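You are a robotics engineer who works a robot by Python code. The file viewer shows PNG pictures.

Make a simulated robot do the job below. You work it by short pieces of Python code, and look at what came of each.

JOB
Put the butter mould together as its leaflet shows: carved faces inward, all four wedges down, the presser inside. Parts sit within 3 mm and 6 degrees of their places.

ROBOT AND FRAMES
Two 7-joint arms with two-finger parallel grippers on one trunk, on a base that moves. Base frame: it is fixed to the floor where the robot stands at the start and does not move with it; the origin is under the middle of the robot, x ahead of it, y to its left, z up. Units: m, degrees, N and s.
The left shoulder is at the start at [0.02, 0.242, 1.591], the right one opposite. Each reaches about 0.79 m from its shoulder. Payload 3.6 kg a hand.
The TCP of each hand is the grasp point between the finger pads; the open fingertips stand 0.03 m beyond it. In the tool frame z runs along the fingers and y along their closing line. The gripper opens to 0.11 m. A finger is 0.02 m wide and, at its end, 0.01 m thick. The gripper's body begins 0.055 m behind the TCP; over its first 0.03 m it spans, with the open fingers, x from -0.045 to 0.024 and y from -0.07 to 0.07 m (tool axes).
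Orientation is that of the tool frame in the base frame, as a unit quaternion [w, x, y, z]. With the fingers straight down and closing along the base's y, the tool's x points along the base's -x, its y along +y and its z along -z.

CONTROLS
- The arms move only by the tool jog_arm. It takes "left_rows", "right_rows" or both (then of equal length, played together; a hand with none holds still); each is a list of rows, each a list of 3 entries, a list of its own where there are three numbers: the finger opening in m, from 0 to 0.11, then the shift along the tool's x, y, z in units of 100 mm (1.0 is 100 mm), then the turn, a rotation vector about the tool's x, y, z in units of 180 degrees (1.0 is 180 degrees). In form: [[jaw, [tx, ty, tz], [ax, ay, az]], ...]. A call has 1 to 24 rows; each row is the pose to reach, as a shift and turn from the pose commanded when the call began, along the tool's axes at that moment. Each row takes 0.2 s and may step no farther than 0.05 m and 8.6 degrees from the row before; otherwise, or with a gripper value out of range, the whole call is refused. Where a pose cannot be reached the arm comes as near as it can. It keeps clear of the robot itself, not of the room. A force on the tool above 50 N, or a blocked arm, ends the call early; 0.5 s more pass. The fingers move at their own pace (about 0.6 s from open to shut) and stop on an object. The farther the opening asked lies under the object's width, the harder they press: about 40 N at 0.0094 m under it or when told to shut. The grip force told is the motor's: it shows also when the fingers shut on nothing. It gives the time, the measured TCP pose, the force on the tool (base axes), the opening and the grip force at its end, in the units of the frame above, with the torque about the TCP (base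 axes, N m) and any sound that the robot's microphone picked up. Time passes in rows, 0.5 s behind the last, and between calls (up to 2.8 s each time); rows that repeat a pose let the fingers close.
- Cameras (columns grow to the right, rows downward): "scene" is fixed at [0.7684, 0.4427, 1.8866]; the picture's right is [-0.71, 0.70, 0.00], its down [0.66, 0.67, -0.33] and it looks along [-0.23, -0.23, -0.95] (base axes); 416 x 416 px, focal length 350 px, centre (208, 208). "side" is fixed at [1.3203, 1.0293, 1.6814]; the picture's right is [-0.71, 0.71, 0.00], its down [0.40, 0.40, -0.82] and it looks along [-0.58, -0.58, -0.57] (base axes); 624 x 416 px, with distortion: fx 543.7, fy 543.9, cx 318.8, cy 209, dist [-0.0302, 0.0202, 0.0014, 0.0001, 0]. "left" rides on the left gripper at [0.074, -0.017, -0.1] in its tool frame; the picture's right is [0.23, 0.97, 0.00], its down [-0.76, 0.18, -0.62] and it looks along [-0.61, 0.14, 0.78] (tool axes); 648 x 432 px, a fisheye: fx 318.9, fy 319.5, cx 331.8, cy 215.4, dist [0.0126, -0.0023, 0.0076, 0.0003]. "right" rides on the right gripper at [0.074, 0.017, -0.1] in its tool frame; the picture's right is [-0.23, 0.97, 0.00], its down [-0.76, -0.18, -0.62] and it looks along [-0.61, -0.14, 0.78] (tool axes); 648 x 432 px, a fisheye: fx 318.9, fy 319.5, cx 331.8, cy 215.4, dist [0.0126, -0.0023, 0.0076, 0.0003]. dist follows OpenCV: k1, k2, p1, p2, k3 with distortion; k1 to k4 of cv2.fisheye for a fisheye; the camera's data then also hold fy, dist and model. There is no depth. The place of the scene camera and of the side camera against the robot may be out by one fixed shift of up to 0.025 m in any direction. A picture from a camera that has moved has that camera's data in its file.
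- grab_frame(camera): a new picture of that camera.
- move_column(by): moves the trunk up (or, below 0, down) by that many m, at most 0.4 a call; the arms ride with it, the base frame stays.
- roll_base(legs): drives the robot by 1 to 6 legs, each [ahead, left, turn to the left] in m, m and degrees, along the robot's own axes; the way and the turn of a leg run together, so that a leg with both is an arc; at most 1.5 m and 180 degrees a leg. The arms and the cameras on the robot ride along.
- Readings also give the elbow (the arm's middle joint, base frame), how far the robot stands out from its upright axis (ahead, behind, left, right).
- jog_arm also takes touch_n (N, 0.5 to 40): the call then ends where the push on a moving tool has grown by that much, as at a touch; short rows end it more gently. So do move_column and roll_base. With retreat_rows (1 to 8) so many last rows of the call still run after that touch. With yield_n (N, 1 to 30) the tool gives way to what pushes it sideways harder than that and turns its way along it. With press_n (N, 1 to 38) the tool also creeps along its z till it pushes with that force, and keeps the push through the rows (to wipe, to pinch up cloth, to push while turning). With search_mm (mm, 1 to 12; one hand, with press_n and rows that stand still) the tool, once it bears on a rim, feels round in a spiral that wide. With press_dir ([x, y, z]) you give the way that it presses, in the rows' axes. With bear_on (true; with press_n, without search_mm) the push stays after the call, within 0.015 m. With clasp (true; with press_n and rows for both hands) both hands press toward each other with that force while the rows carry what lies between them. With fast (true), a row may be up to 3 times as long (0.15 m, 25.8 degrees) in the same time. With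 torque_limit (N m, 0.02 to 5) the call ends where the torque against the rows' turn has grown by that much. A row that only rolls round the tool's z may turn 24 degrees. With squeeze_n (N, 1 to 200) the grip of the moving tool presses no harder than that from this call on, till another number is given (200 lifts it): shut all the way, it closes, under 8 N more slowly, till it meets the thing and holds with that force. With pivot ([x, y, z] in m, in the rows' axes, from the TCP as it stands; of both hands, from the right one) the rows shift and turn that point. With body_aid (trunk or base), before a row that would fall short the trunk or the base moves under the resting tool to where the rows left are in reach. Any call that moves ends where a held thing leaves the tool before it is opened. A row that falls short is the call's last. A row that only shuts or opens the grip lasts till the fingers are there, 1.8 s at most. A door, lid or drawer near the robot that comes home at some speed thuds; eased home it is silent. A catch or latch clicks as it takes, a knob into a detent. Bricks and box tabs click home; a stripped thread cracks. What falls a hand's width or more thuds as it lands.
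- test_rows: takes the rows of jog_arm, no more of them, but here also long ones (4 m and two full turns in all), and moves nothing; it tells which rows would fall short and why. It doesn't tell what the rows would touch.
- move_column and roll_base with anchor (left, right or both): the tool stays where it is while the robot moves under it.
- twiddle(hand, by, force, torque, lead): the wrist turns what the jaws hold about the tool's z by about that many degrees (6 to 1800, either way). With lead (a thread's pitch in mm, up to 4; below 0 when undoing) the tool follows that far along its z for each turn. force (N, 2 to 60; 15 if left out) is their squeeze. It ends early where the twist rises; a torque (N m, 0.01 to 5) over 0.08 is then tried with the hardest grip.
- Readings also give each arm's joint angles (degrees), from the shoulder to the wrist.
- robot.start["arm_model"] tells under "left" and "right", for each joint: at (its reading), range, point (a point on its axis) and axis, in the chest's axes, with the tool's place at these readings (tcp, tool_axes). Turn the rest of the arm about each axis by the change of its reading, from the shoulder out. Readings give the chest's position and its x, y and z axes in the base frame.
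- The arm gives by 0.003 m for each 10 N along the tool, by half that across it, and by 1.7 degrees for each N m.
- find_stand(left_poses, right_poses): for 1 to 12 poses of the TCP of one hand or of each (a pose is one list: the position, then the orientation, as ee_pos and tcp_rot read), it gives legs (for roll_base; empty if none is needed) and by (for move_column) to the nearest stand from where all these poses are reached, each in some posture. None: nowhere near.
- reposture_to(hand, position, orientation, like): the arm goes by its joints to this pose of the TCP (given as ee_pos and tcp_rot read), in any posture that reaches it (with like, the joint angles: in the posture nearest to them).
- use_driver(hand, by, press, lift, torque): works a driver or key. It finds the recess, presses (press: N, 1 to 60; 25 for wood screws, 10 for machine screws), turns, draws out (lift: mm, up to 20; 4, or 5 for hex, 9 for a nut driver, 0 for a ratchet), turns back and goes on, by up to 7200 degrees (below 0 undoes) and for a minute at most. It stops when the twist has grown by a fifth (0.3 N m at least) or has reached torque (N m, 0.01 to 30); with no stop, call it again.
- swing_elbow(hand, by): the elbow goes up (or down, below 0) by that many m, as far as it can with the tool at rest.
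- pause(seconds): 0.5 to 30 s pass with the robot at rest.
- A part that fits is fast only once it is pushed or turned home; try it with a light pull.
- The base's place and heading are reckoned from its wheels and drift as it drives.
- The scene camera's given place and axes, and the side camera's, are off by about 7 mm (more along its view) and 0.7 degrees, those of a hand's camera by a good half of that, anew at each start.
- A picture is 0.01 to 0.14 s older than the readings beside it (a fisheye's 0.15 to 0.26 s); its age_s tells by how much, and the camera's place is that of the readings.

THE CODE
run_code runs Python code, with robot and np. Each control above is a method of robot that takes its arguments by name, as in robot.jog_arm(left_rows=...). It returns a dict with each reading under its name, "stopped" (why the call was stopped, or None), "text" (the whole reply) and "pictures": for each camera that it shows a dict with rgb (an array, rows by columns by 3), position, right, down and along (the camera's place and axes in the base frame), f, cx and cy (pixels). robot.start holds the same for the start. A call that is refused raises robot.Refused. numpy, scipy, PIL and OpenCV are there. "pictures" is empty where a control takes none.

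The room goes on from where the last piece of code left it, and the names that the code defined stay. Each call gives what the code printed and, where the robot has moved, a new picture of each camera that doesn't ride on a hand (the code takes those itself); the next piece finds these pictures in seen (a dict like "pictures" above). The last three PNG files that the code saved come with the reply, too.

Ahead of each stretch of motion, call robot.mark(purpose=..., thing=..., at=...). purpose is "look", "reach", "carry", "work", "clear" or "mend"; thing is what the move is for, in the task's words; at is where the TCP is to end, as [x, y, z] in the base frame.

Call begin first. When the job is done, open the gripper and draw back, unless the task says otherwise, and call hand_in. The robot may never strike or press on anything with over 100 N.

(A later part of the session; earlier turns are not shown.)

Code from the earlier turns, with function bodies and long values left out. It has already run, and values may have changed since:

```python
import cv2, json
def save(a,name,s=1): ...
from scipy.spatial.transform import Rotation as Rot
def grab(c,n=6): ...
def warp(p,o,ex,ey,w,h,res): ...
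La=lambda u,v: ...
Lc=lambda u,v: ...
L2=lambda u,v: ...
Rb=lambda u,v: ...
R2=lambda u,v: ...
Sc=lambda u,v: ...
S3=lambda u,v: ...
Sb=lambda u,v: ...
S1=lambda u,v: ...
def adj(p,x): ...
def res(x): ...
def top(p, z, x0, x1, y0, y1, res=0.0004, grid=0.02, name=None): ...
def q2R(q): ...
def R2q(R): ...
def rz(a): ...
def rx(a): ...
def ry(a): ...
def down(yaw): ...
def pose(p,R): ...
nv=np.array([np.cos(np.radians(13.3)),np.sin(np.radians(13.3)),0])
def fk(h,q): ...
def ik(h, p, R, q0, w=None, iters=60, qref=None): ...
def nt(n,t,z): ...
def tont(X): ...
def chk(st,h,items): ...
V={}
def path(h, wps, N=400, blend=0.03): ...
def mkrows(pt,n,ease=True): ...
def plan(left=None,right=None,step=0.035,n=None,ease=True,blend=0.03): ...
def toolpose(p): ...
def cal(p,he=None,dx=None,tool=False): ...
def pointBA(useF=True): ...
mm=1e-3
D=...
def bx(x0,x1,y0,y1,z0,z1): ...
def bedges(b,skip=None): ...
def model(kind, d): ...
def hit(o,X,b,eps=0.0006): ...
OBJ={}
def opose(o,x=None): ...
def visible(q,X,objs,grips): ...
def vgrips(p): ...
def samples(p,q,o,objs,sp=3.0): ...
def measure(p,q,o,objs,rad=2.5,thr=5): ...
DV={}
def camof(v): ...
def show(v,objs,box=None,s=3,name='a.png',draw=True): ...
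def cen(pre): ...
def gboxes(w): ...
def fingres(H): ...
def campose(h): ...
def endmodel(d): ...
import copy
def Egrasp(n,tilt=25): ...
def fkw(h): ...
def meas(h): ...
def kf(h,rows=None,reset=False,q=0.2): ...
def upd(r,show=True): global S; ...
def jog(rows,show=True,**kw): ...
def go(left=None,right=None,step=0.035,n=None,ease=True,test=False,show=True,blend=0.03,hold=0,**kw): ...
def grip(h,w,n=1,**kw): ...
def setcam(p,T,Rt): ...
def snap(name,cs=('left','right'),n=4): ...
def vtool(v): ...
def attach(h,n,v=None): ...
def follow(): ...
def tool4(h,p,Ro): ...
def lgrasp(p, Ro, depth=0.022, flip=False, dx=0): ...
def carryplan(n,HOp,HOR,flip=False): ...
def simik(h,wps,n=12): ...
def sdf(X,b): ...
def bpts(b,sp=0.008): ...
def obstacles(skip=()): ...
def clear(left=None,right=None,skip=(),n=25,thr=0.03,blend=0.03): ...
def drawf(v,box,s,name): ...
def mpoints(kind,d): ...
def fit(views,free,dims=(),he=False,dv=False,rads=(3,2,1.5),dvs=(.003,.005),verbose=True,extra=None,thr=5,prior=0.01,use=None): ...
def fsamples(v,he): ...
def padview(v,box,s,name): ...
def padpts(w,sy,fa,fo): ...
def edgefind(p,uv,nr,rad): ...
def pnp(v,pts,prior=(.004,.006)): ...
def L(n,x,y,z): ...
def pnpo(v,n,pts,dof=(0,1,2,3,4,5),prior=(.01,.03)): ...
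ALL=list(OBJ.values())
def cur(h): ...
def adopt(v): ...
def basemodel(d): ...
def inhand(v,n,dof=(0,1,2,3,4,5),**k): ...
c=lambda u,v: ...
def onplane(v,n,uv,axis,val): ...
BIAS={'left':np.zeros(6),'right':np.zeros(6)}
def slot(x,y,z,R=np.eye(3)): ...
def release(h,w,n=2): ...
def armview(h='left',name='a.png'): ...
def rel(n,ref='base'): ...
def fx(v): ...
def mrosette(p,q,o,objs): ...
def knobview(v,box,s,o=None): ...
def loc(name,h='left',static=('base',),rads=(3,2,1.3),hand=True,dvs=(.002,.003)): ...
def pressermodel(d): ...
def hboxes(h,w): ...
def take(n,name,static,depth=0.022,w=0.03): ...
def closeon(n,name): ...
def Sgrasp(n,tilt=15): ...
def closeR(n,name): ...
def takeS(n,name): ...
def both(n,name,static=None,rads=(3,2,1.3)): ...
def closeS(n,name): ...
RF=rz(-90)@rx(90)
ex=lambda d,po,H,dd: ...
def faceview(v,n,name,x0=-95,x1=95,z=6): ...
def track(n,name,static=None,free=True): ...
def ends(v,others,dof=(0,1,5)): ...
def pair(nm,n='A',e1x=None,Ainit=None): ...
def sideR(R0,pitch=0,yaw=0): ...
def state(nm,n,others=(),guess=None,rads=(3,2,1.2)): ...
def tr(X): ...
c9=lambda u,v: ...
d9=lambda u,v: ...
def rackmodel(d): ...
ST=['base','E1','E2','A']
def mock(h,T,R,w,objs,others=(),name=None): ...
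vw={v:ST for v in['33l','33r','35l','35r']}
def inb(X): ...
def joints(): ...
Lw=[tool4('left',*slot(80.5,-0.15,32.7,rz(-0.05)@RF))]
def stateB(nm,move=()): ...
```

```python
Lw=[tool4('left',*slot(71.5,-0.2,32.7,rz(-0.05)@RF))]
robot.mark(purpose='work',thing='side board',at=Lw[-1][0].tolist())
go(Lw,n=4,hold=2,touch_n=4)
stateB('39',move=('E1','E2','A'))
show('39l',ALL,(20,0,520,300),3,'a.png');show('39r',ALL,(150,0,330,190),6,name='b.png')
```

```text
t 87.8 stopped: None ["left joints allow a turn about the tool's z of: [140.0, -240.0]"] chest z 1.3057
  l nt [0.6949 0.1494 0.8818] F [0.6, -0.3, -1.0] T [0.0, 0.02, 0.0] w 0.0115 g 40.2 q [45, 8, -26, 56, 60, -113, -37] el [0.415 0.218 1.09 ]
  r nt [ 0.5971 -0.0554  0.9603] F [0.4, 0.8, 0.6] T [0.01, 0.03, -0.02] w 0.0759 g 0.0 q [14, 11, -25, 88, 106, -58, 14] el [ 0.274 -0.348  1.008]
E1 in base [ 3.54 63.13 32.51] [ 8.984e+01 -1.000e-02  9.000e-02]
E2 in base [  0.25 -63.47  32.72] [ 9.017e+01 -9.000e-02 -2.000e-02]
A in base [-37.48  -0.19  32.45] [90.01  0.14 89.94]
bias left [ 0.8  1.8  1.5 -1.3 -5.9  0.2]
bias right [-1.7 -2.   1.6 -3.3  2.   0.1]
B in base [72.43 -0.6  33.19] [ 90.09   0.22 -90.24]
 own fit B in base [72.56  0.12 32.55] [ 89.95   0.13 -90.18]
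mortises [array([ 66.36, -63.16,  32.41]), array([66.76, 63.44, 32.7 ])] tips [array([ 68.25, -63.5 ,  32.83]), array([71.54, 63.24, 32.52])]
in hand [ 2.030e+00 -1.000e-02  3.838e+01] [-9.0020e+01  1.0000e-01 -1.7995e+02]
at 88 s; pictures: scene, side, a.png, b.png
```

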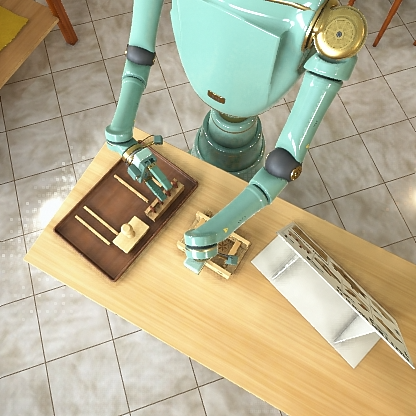

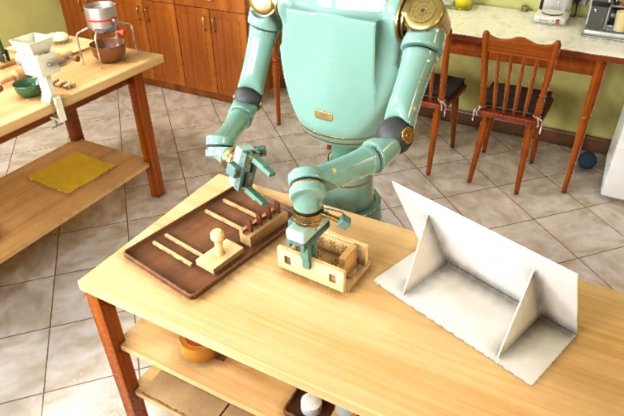

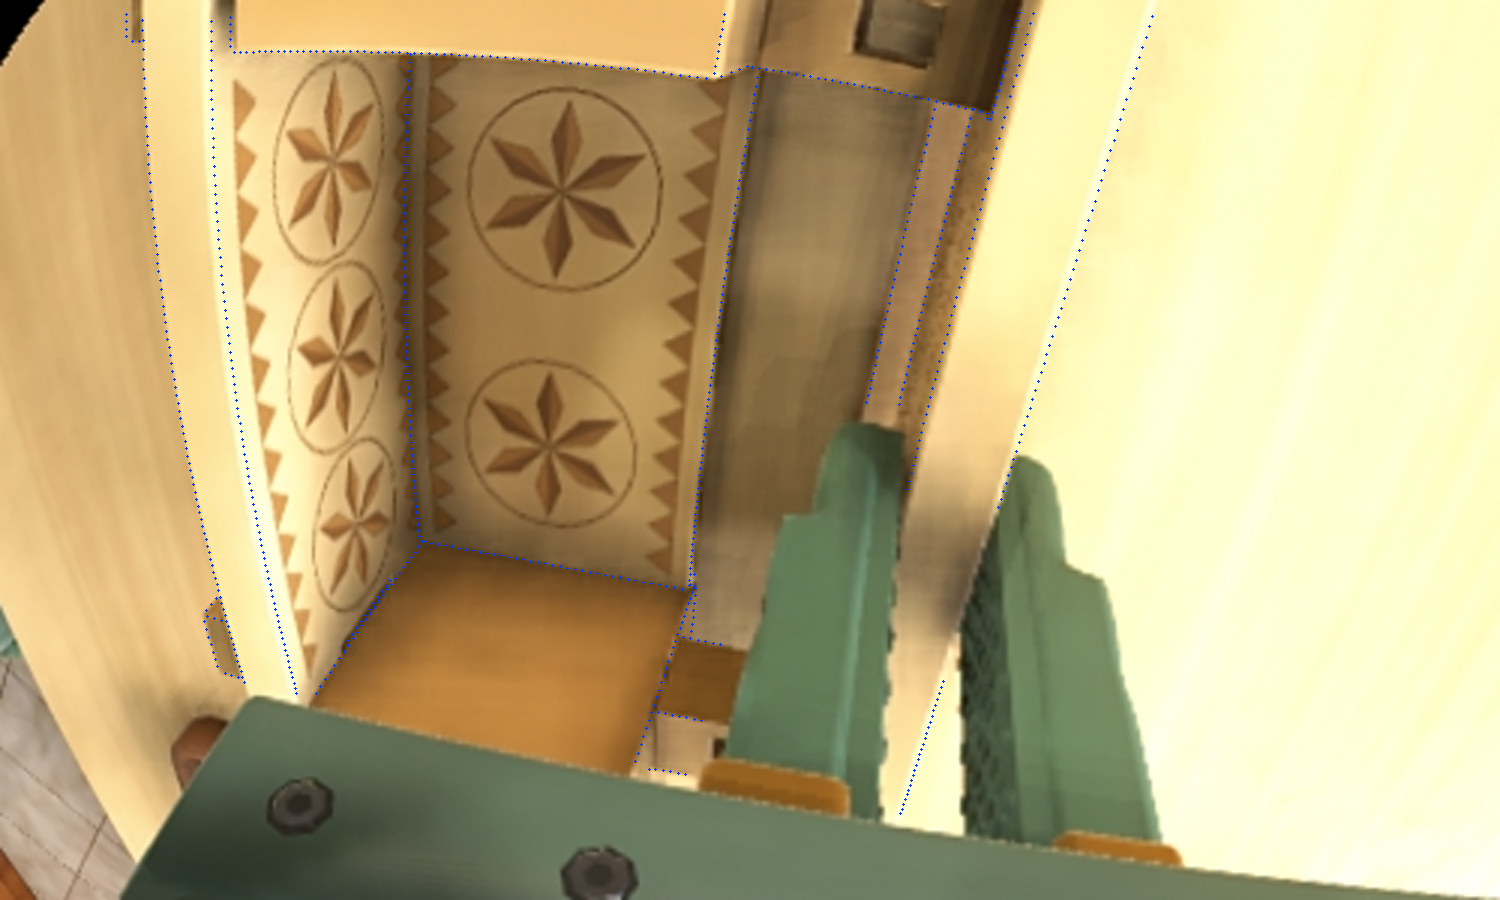

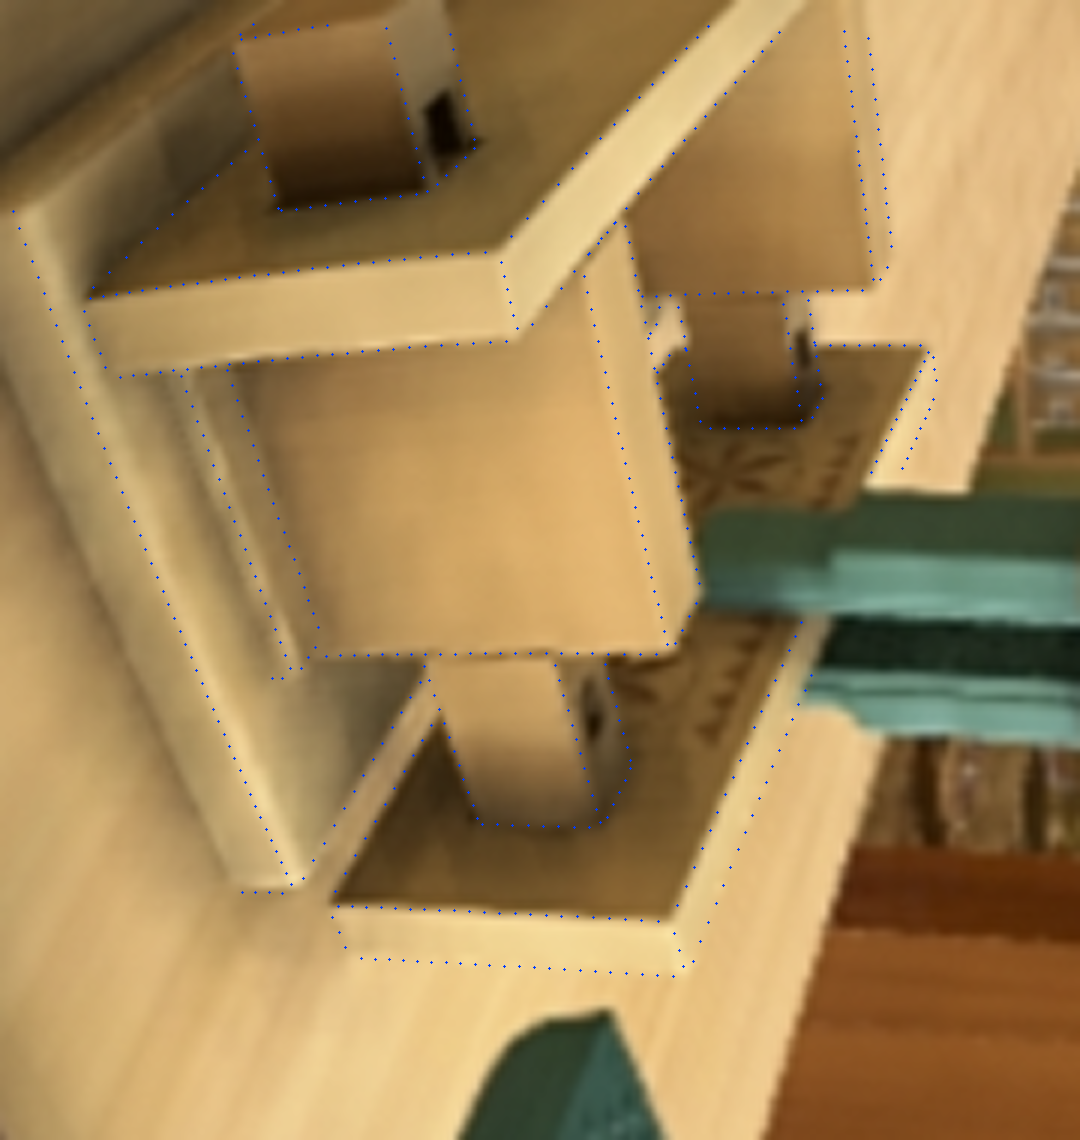

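```python
Lw=[tool4('left',*slot(66,-0.15,32.95,rz(-0.05)@RF)),tool4('left',*slot(42,-0.15,32.9,rz(-0.05)@RF))]
robot.mark(purpose='work',thing='side board',at=Lw[-1][0].tolist())
go(Lw,n=7,hold=2,touch_n=3.5,blend=0)
stateB('40',move=('E1','E2','A'))
show('40l',ALL,(20,0,520,300),3,'a.png');show('40r',ALL,(150,0,330,190),6,name='b.png')
```

```text
t 89.8 stopped: None ["left joints allow a turn about the tool's z of: [140.0, -200.0]"] chest z 1.3057
  l nt [0.6629 0.1491 0.883 ] F [-0.4, -0.7, -0.3] T [0.05, 0.01, 0.0] w 0.0115 g 40.0 q [38, 10, -24, 68, 63, -121, -30] el [0.385 0.228 1.063]
  r nt [ 0.5971 -0.0554  0.9603] F [0.1, -0.3, -0.8] T [-0.01, 0.02, -0.01] w 0.0759 g 0.0 q [14, 11, -25, 88, 106, -58, 14] el [ 0.274 -0.348  1.008]
E1 in base [ 5.12 63.06 32.51] [ 8.984e+01 -1.000e-02  1.800e-01]
E2 in base [ -2.53 -62.71  32.72] [ 9.017e+01 -9.000e-02 -7.000e-02]
A in base [-41.24  -1.37  32.45] [90.01  0.14 89.81]
bias left [ 3.9  1.6  0.9 -4.7 -6.2 -0.7]
bias right [-1.1 -2.   1.8 -3.2  0.5  2.4]
B in base [44.77 -1.3  32.55] [ 89.96  -0.2  -90.13]
 own fit B in base [45.02 -0.67 31.51] [ 89.85  -0.24 -90.01]
mortises [array([ 39.01, -63.97,  31.79]), array([39.04, 62.63, 31.25])] tips [array([ 65.47, -62.79,  32.83]), array([73.12, 63.27, 32.52])]
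in hand [ 2.35  0.12 38.9 ] [-9.0080e+01  1.2000e-01  1.7999e+02]
at 90 s; pictures: scene, side, a.png, b.png
```

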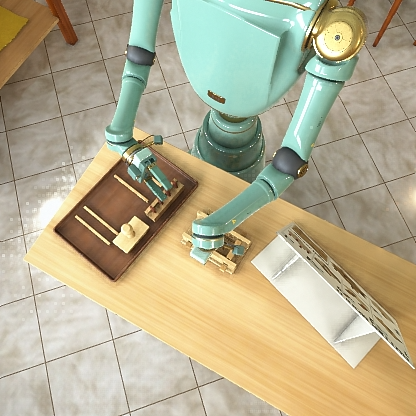

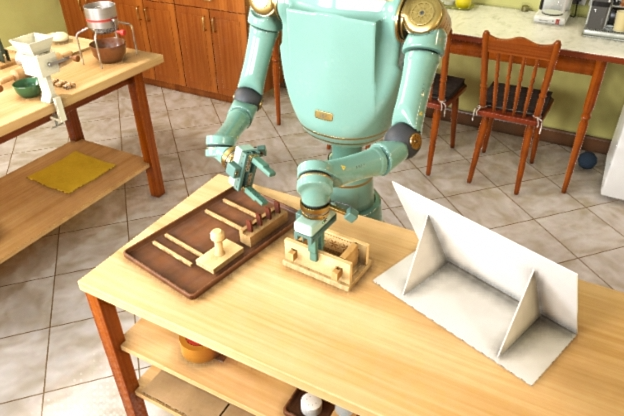

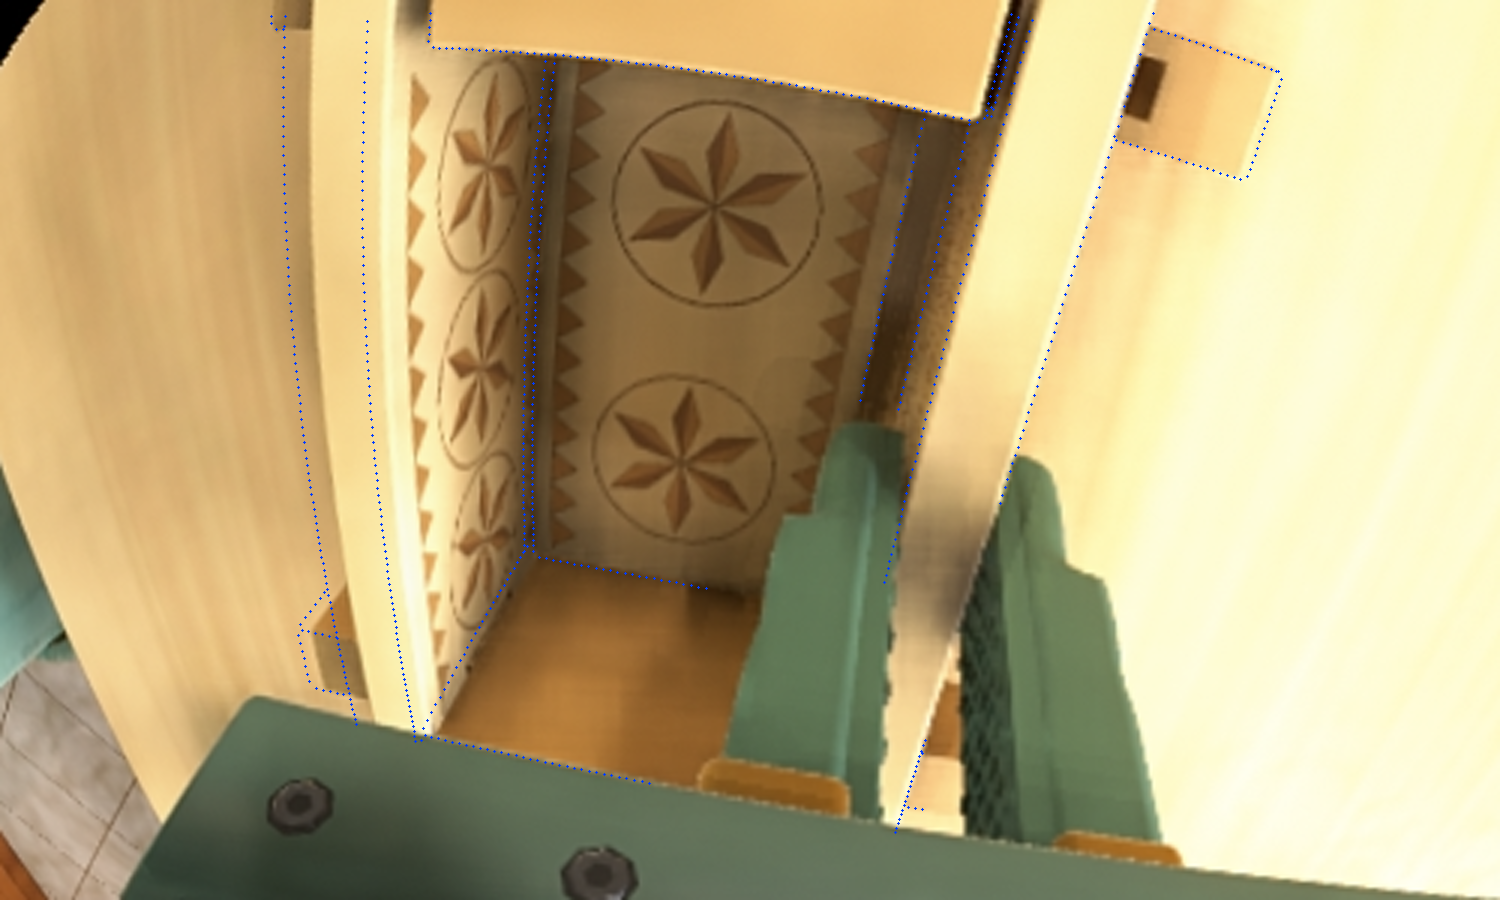

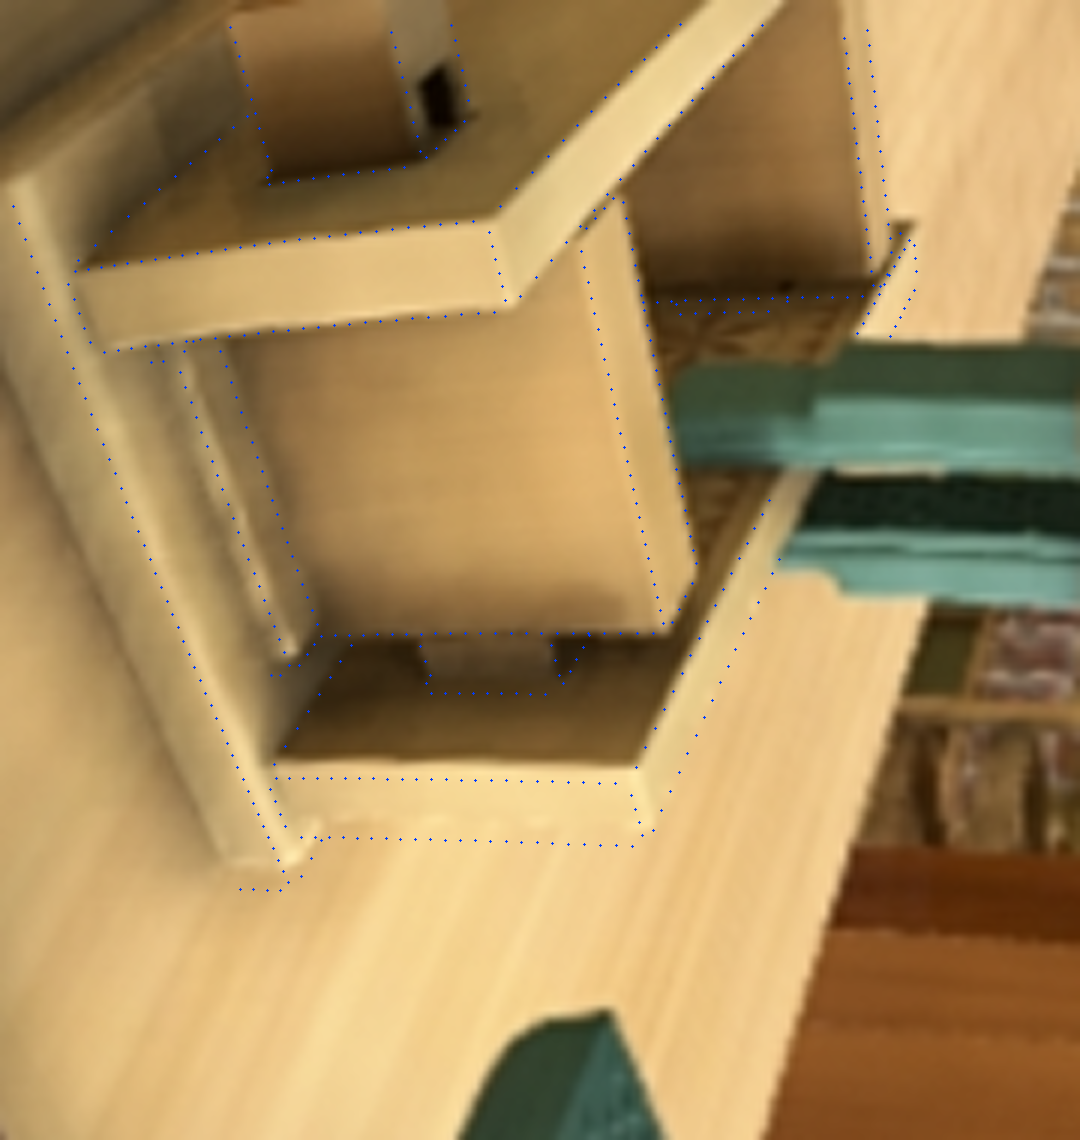

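```python
def movegroup(names,dp,dyaw=0):
    c=OBJ['base']['p'].copy();Rz=rz(dyaw)
    for n in names: OBJ[n]['p']=c+Rz@(OBJ[n]['p']-c)+dp;OBJ[n]['R']=Rz@OBJ[n]['R']
BIAS['left']=np.array([0.8,1.8,1.2,-3,-5.9,0.2])*1e-3;BIAS['right']=np.array([-1.7,-2.,1.6,-3.3,2.,0.1])*1e-3
for k,h in(('l','left'),('r','right')): setcam(V['40'+k],*cur(h));DV['40'+k]=np.zeros(6)
follow()
OBJ['A']['p']=slot(-37.5,-.2,32.45)[0];OBJ['E2']['p']=slot(0.3,-63.2,32.6)[0];OBJ['E1']['p']=slot(5,63.1,32.6)[0]
movegroup(['base','E1','E2','A'],-0.003*nv)
vw={'40'+k:ST+['B'] for k in'lr'}
fit(vw,{n:(0,1,5) for n in ST},rads=(4,3,2,1.3),prior=.003)
fit(vw,{n:(0,1,5) for n in ST},dv=['40l'],use=ST,rads=(1.5,1.2),prior=.002,dvs=(.0007,.002));adopt('40l');follow()
for n in('E1','E2','A','B'): rel(n)
show('40l',ALL,(20,0,520,300),3,'a.png');show('40r',ALL,(150,0,330,190),6,name='b.png')
```

```text
n 647 ros 5 rms 0.417
  base nt [0.6185 0.1542 0.8131] rpy [ 0.    0.   13.31] sd [0.05 0.06 1.63]
  E1 nt [0.623  0.2172 0.8457] rpy [ 8.984e+01 -1.000e-02  1.376e+01] sd [0.06 0.03 1.15]
  E2 nt [0.6192 0.0909 0.8457] rpy [ 9.017e+01 -9.000e-02  1.335e+01] sd [0.14 0.12 2.07]
  A nt [0.5812 0.154  0.8455] rpy [ 90.01   0.14 103.14] sd [0.03 0.04 0.76]
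n 605 ros 5 rms 0.32
  base nt [0.6178 0.1535 0.8131] rpy [ 0.    0.   13.28] sd [0.14 0.17 1.47]
  E1 nt [0.6225 0.2166 0.8457] rpy [ 8.984e+01 -1.000e-02  1.371e+01] sd [0.18 0.19 1.26]
  E2 nt [0.6184 0.0901 0.8457] rpy [ 9.017e+01 -9.000e-02  1.334e+01] sd [0.14 0.2  1.68]
  A nt [0.5803 0.1533 0.8455] rpy [ 90.01   0.14 103.32] sd [0.11 0.17 1.16]
  40l [-0.45 -0.6   0.62 -0.35  0.43 -0.42] sd [0.15 0.2  0.14 1.3  1.49 1.05]
bias left [ 0.3  1.2  1.8 -3.3 -5.5 -0.2]
E1 in base [ 4.68 63.17 32.6 ] [ 8.984e+01 -1.000e-02  4.200e-01]
E2 in base [  0.65 -63.33  32.6 ] [ 9.017e+01 -9.000e-02  5.000e-02]
A in base [-37.47  -0.22  32.45] [90.01  0.14 90.04]
B in base [45.19 -0.56 32.99] [ 89.88  -0.14 -89.85]
at 90 s; pictures: a.png, b.png
```

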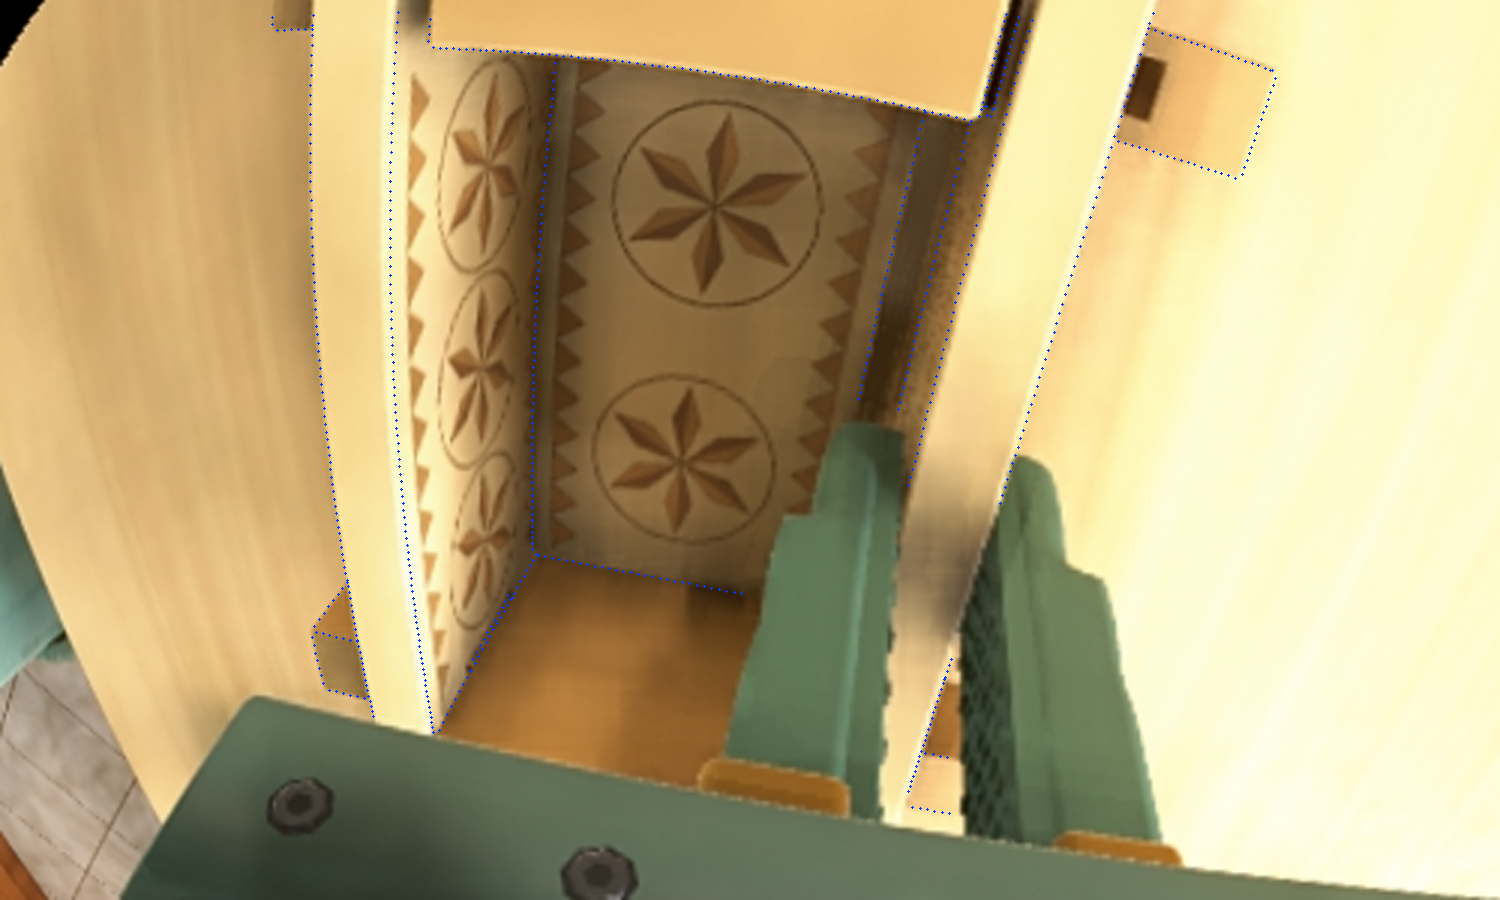

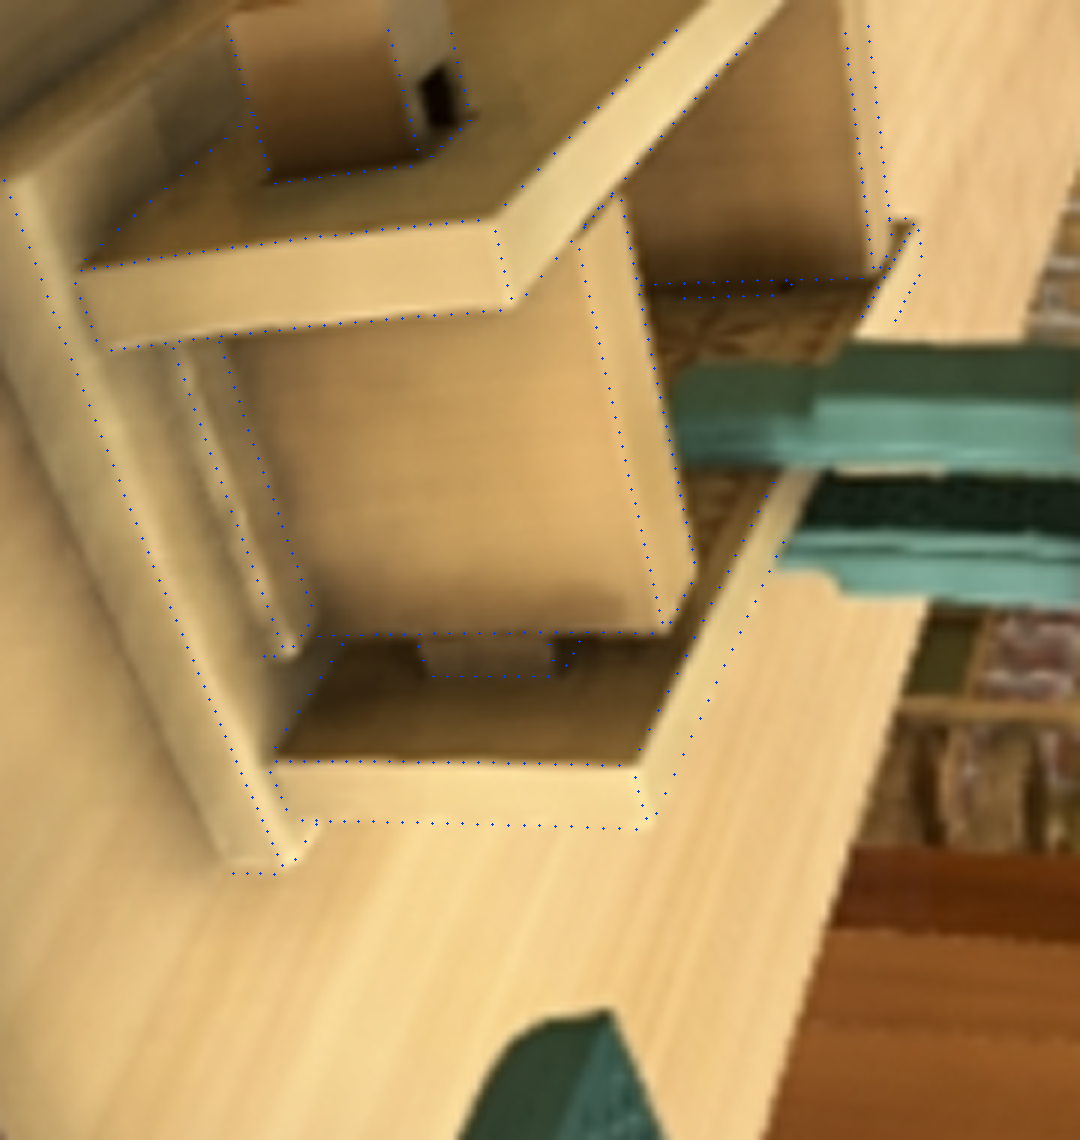

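```python
Lw=[tool4('left',*slot(37.6,-0.2,32.9,RF))]
robot.mark(purpose='work',thing='side board',at=Lw[-1][0].tolist())
go(Lw,n=4,hold=2,touch_n=5)
follow();snap('41')
OBJ['E1']['p']=slot(0.5,63.1,32.6)[0]
vw={'41'+k:ST+['B'] for k in'lr'}
fit(vw,{n:(0,1,5) for n in ST},dv=['41l'],use=ST,rads=(4,3,2,1.3),prior=.003,dvs=(.0007,.002));adopt('41l');follow()
for n in('E1','E2','A','B'): rel(n)
show('41l',ALL,(20,0,520,300),3,'a.png');show('41r',ALL,(150,0,330,190),6,name='b.png')
```

```text
t 91.2 stopped: None ["left joints allow a turn about the tool's z of: [150.0, -180.0]"] chest z 1.3057
  l nt [0.656  0.1495 0.883 ] F [1.0, -0.5, 1.7] T [0.07, -0.05, -0.03] w 0.0115 g 40.2 q [36, 10, -24, 71, 63, -122, -30] el [0.378 0.233 1.058]
  r nt [ 0.5971 -0.0557  0.9603] F [-1.0, -0.7, -0.3] T [-0.03, 0.03, -0.02] w 0.0759 g 0.0 q [14, 11, -25, 88, 106, -58, 13] el [ 0.274 -0.348  1.008]
n 626 ros 4 rms 0.304
  base nt [0.6177 0.1533 0.8131] rpy [ 0.    0.   13.21] sd [0.18 0.18 2.08]
  E1 nt [0.6184 0.2169 0.8457] rpy [ 8.984e+01 -1.000e-02  1.346e+01] sd [0.24 0.2  1.53]
  E2 nt [0.6181 0.0902 0.8457] rpy [ 9.017e+01 -9.000e-02  1.348e+01] sd [0.16 0.22 2.2 ]
  A nt [0.5803 0.1531 0.8455] rpy [ 90.01   0.14 103.32] sd [0.13 0.19 1.4 ]
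  41l [ 0.49  0.59 -0.8   1.26 -0.53  0.61] sd [0.17 0.21 0.13 1.37 1.54 1.24]
bias left [ 0.8  1.8  1.  -2.1 -6.   0.4]
E1 in base [ 0.66 63.53 32.6 ] [ 8.984e+01 -1.000e-02  2.500e-01]
E2 in base [  0.56 -63.13  32.6 ] [ 9.017e+01 -9.000e-02  2.700e-01]
A in base [-37.39  -0.27  32.45] [90.01  0.14 90.11]
B in base [38.56  0.61 32.19] [ 9.011e+01  2.000e-02 -8.992e+01]
at 91 s; pictures: scene, side, a.png, b.png
```

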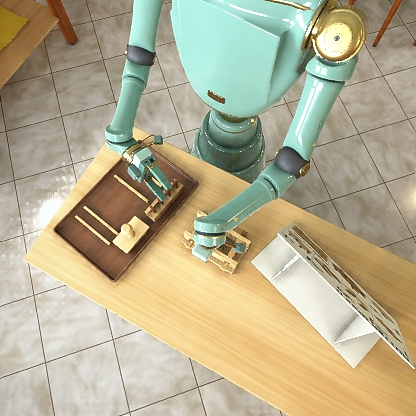

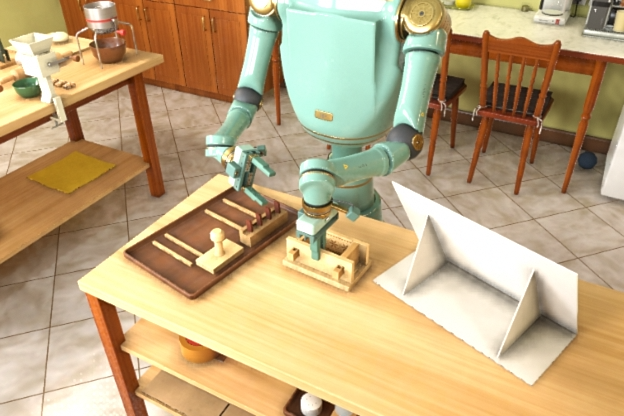

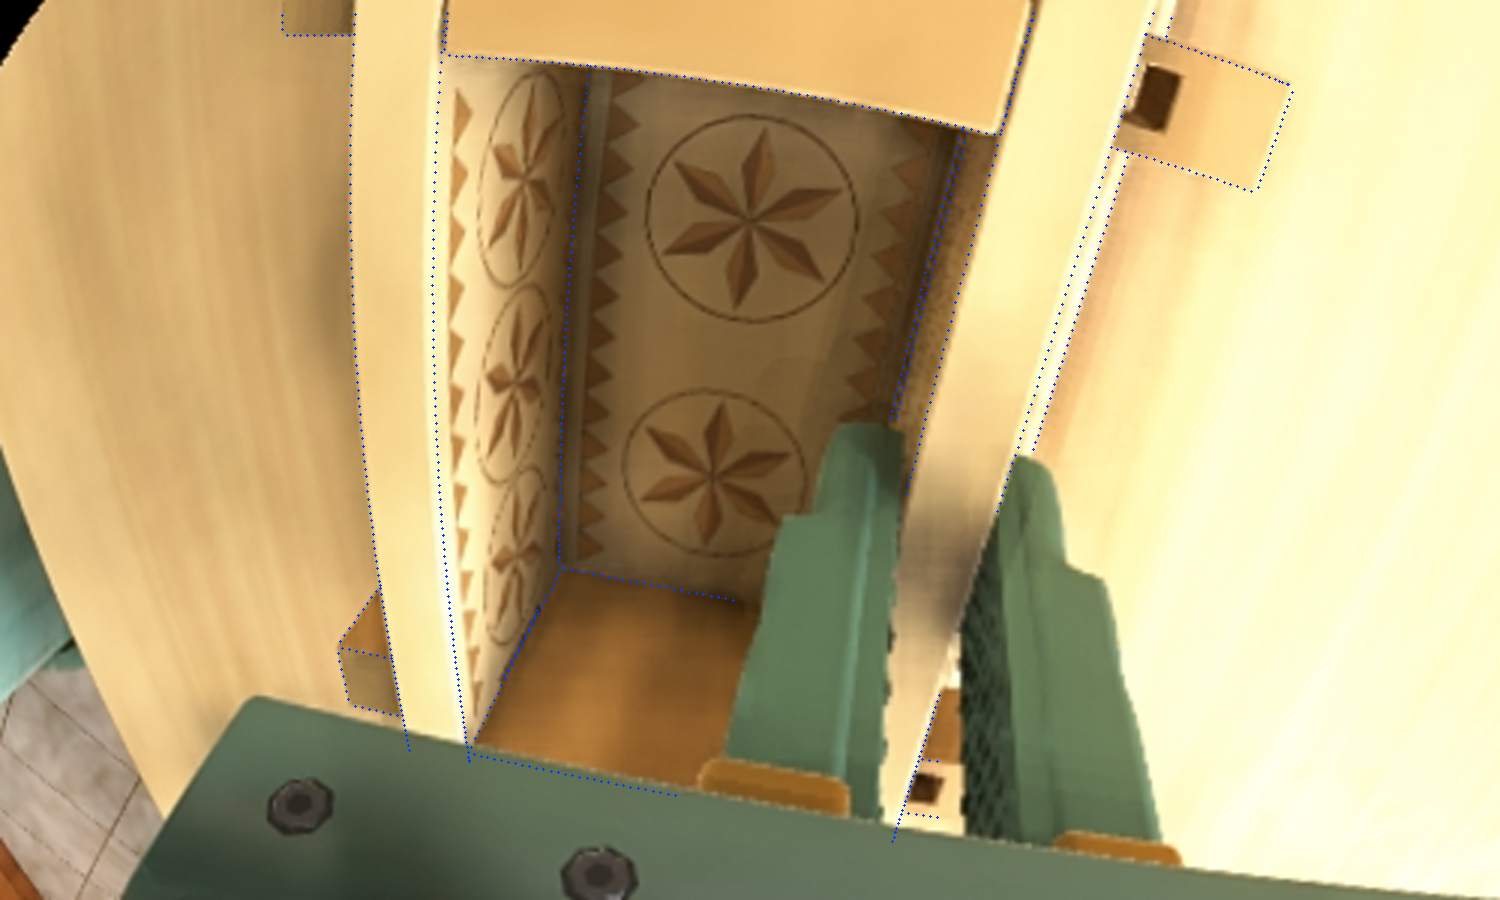

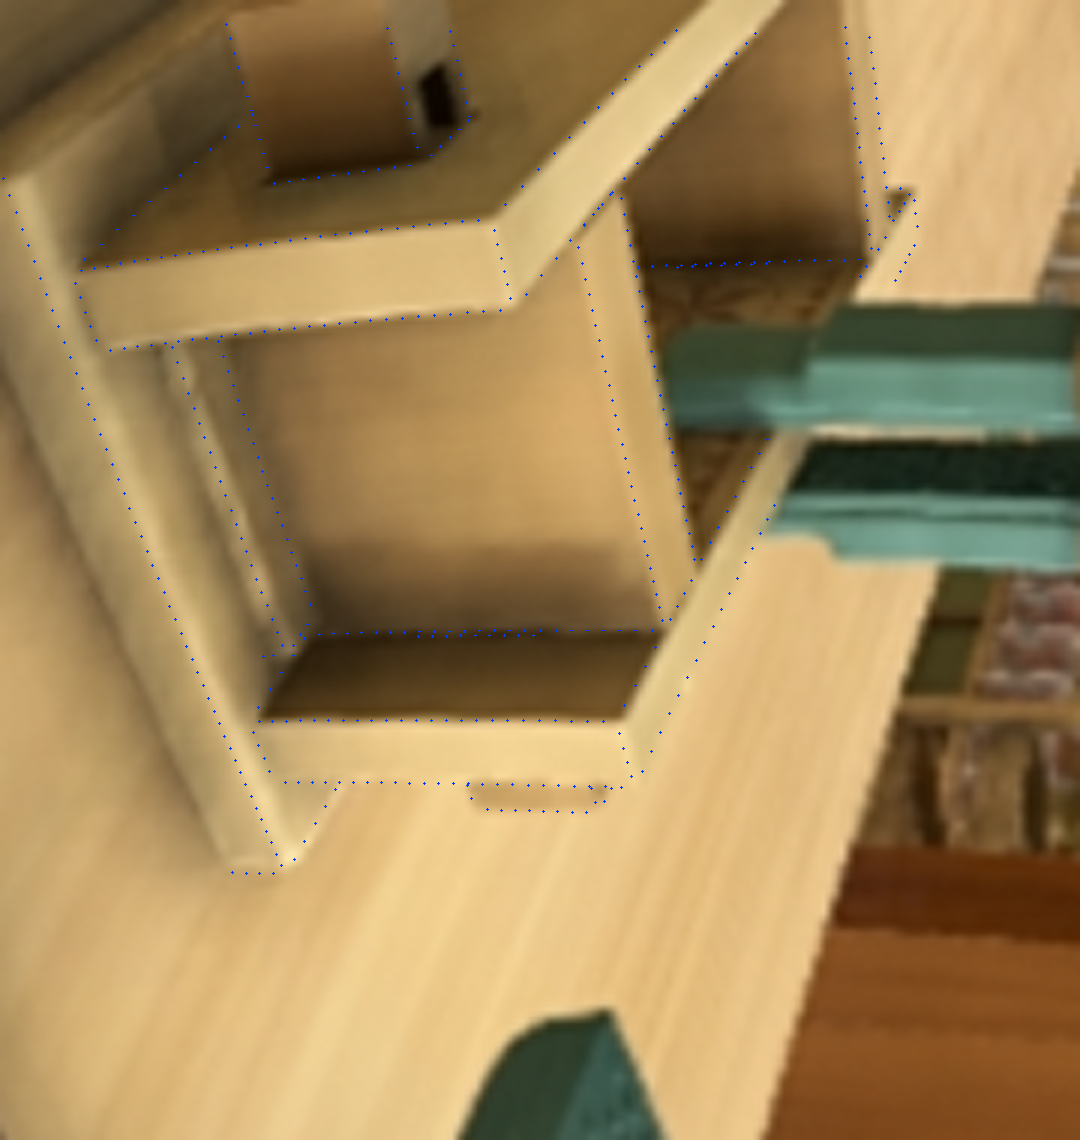

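```python
import inspect
snap('42',('left','right','scene','side'))
save(cv2.resize(V['42r']['rgb'],None,fx=2,fy=2,interpolation=cv2.INTER_CUBIC),'a.png')
save(cv2.resize(V['42l']['rgb'],None,fx=2,fy=2,interpolation=cv2.INTER_CUBIC),'b.png')
save(cv2.resize(V['42c']['rgb'],None,fx=2.5,fy=2.5,interpolation=cv2.INTER_CUBIC),'c.png')
```

```text
at 91 s; pictures: a.png, b.png, c.png
```

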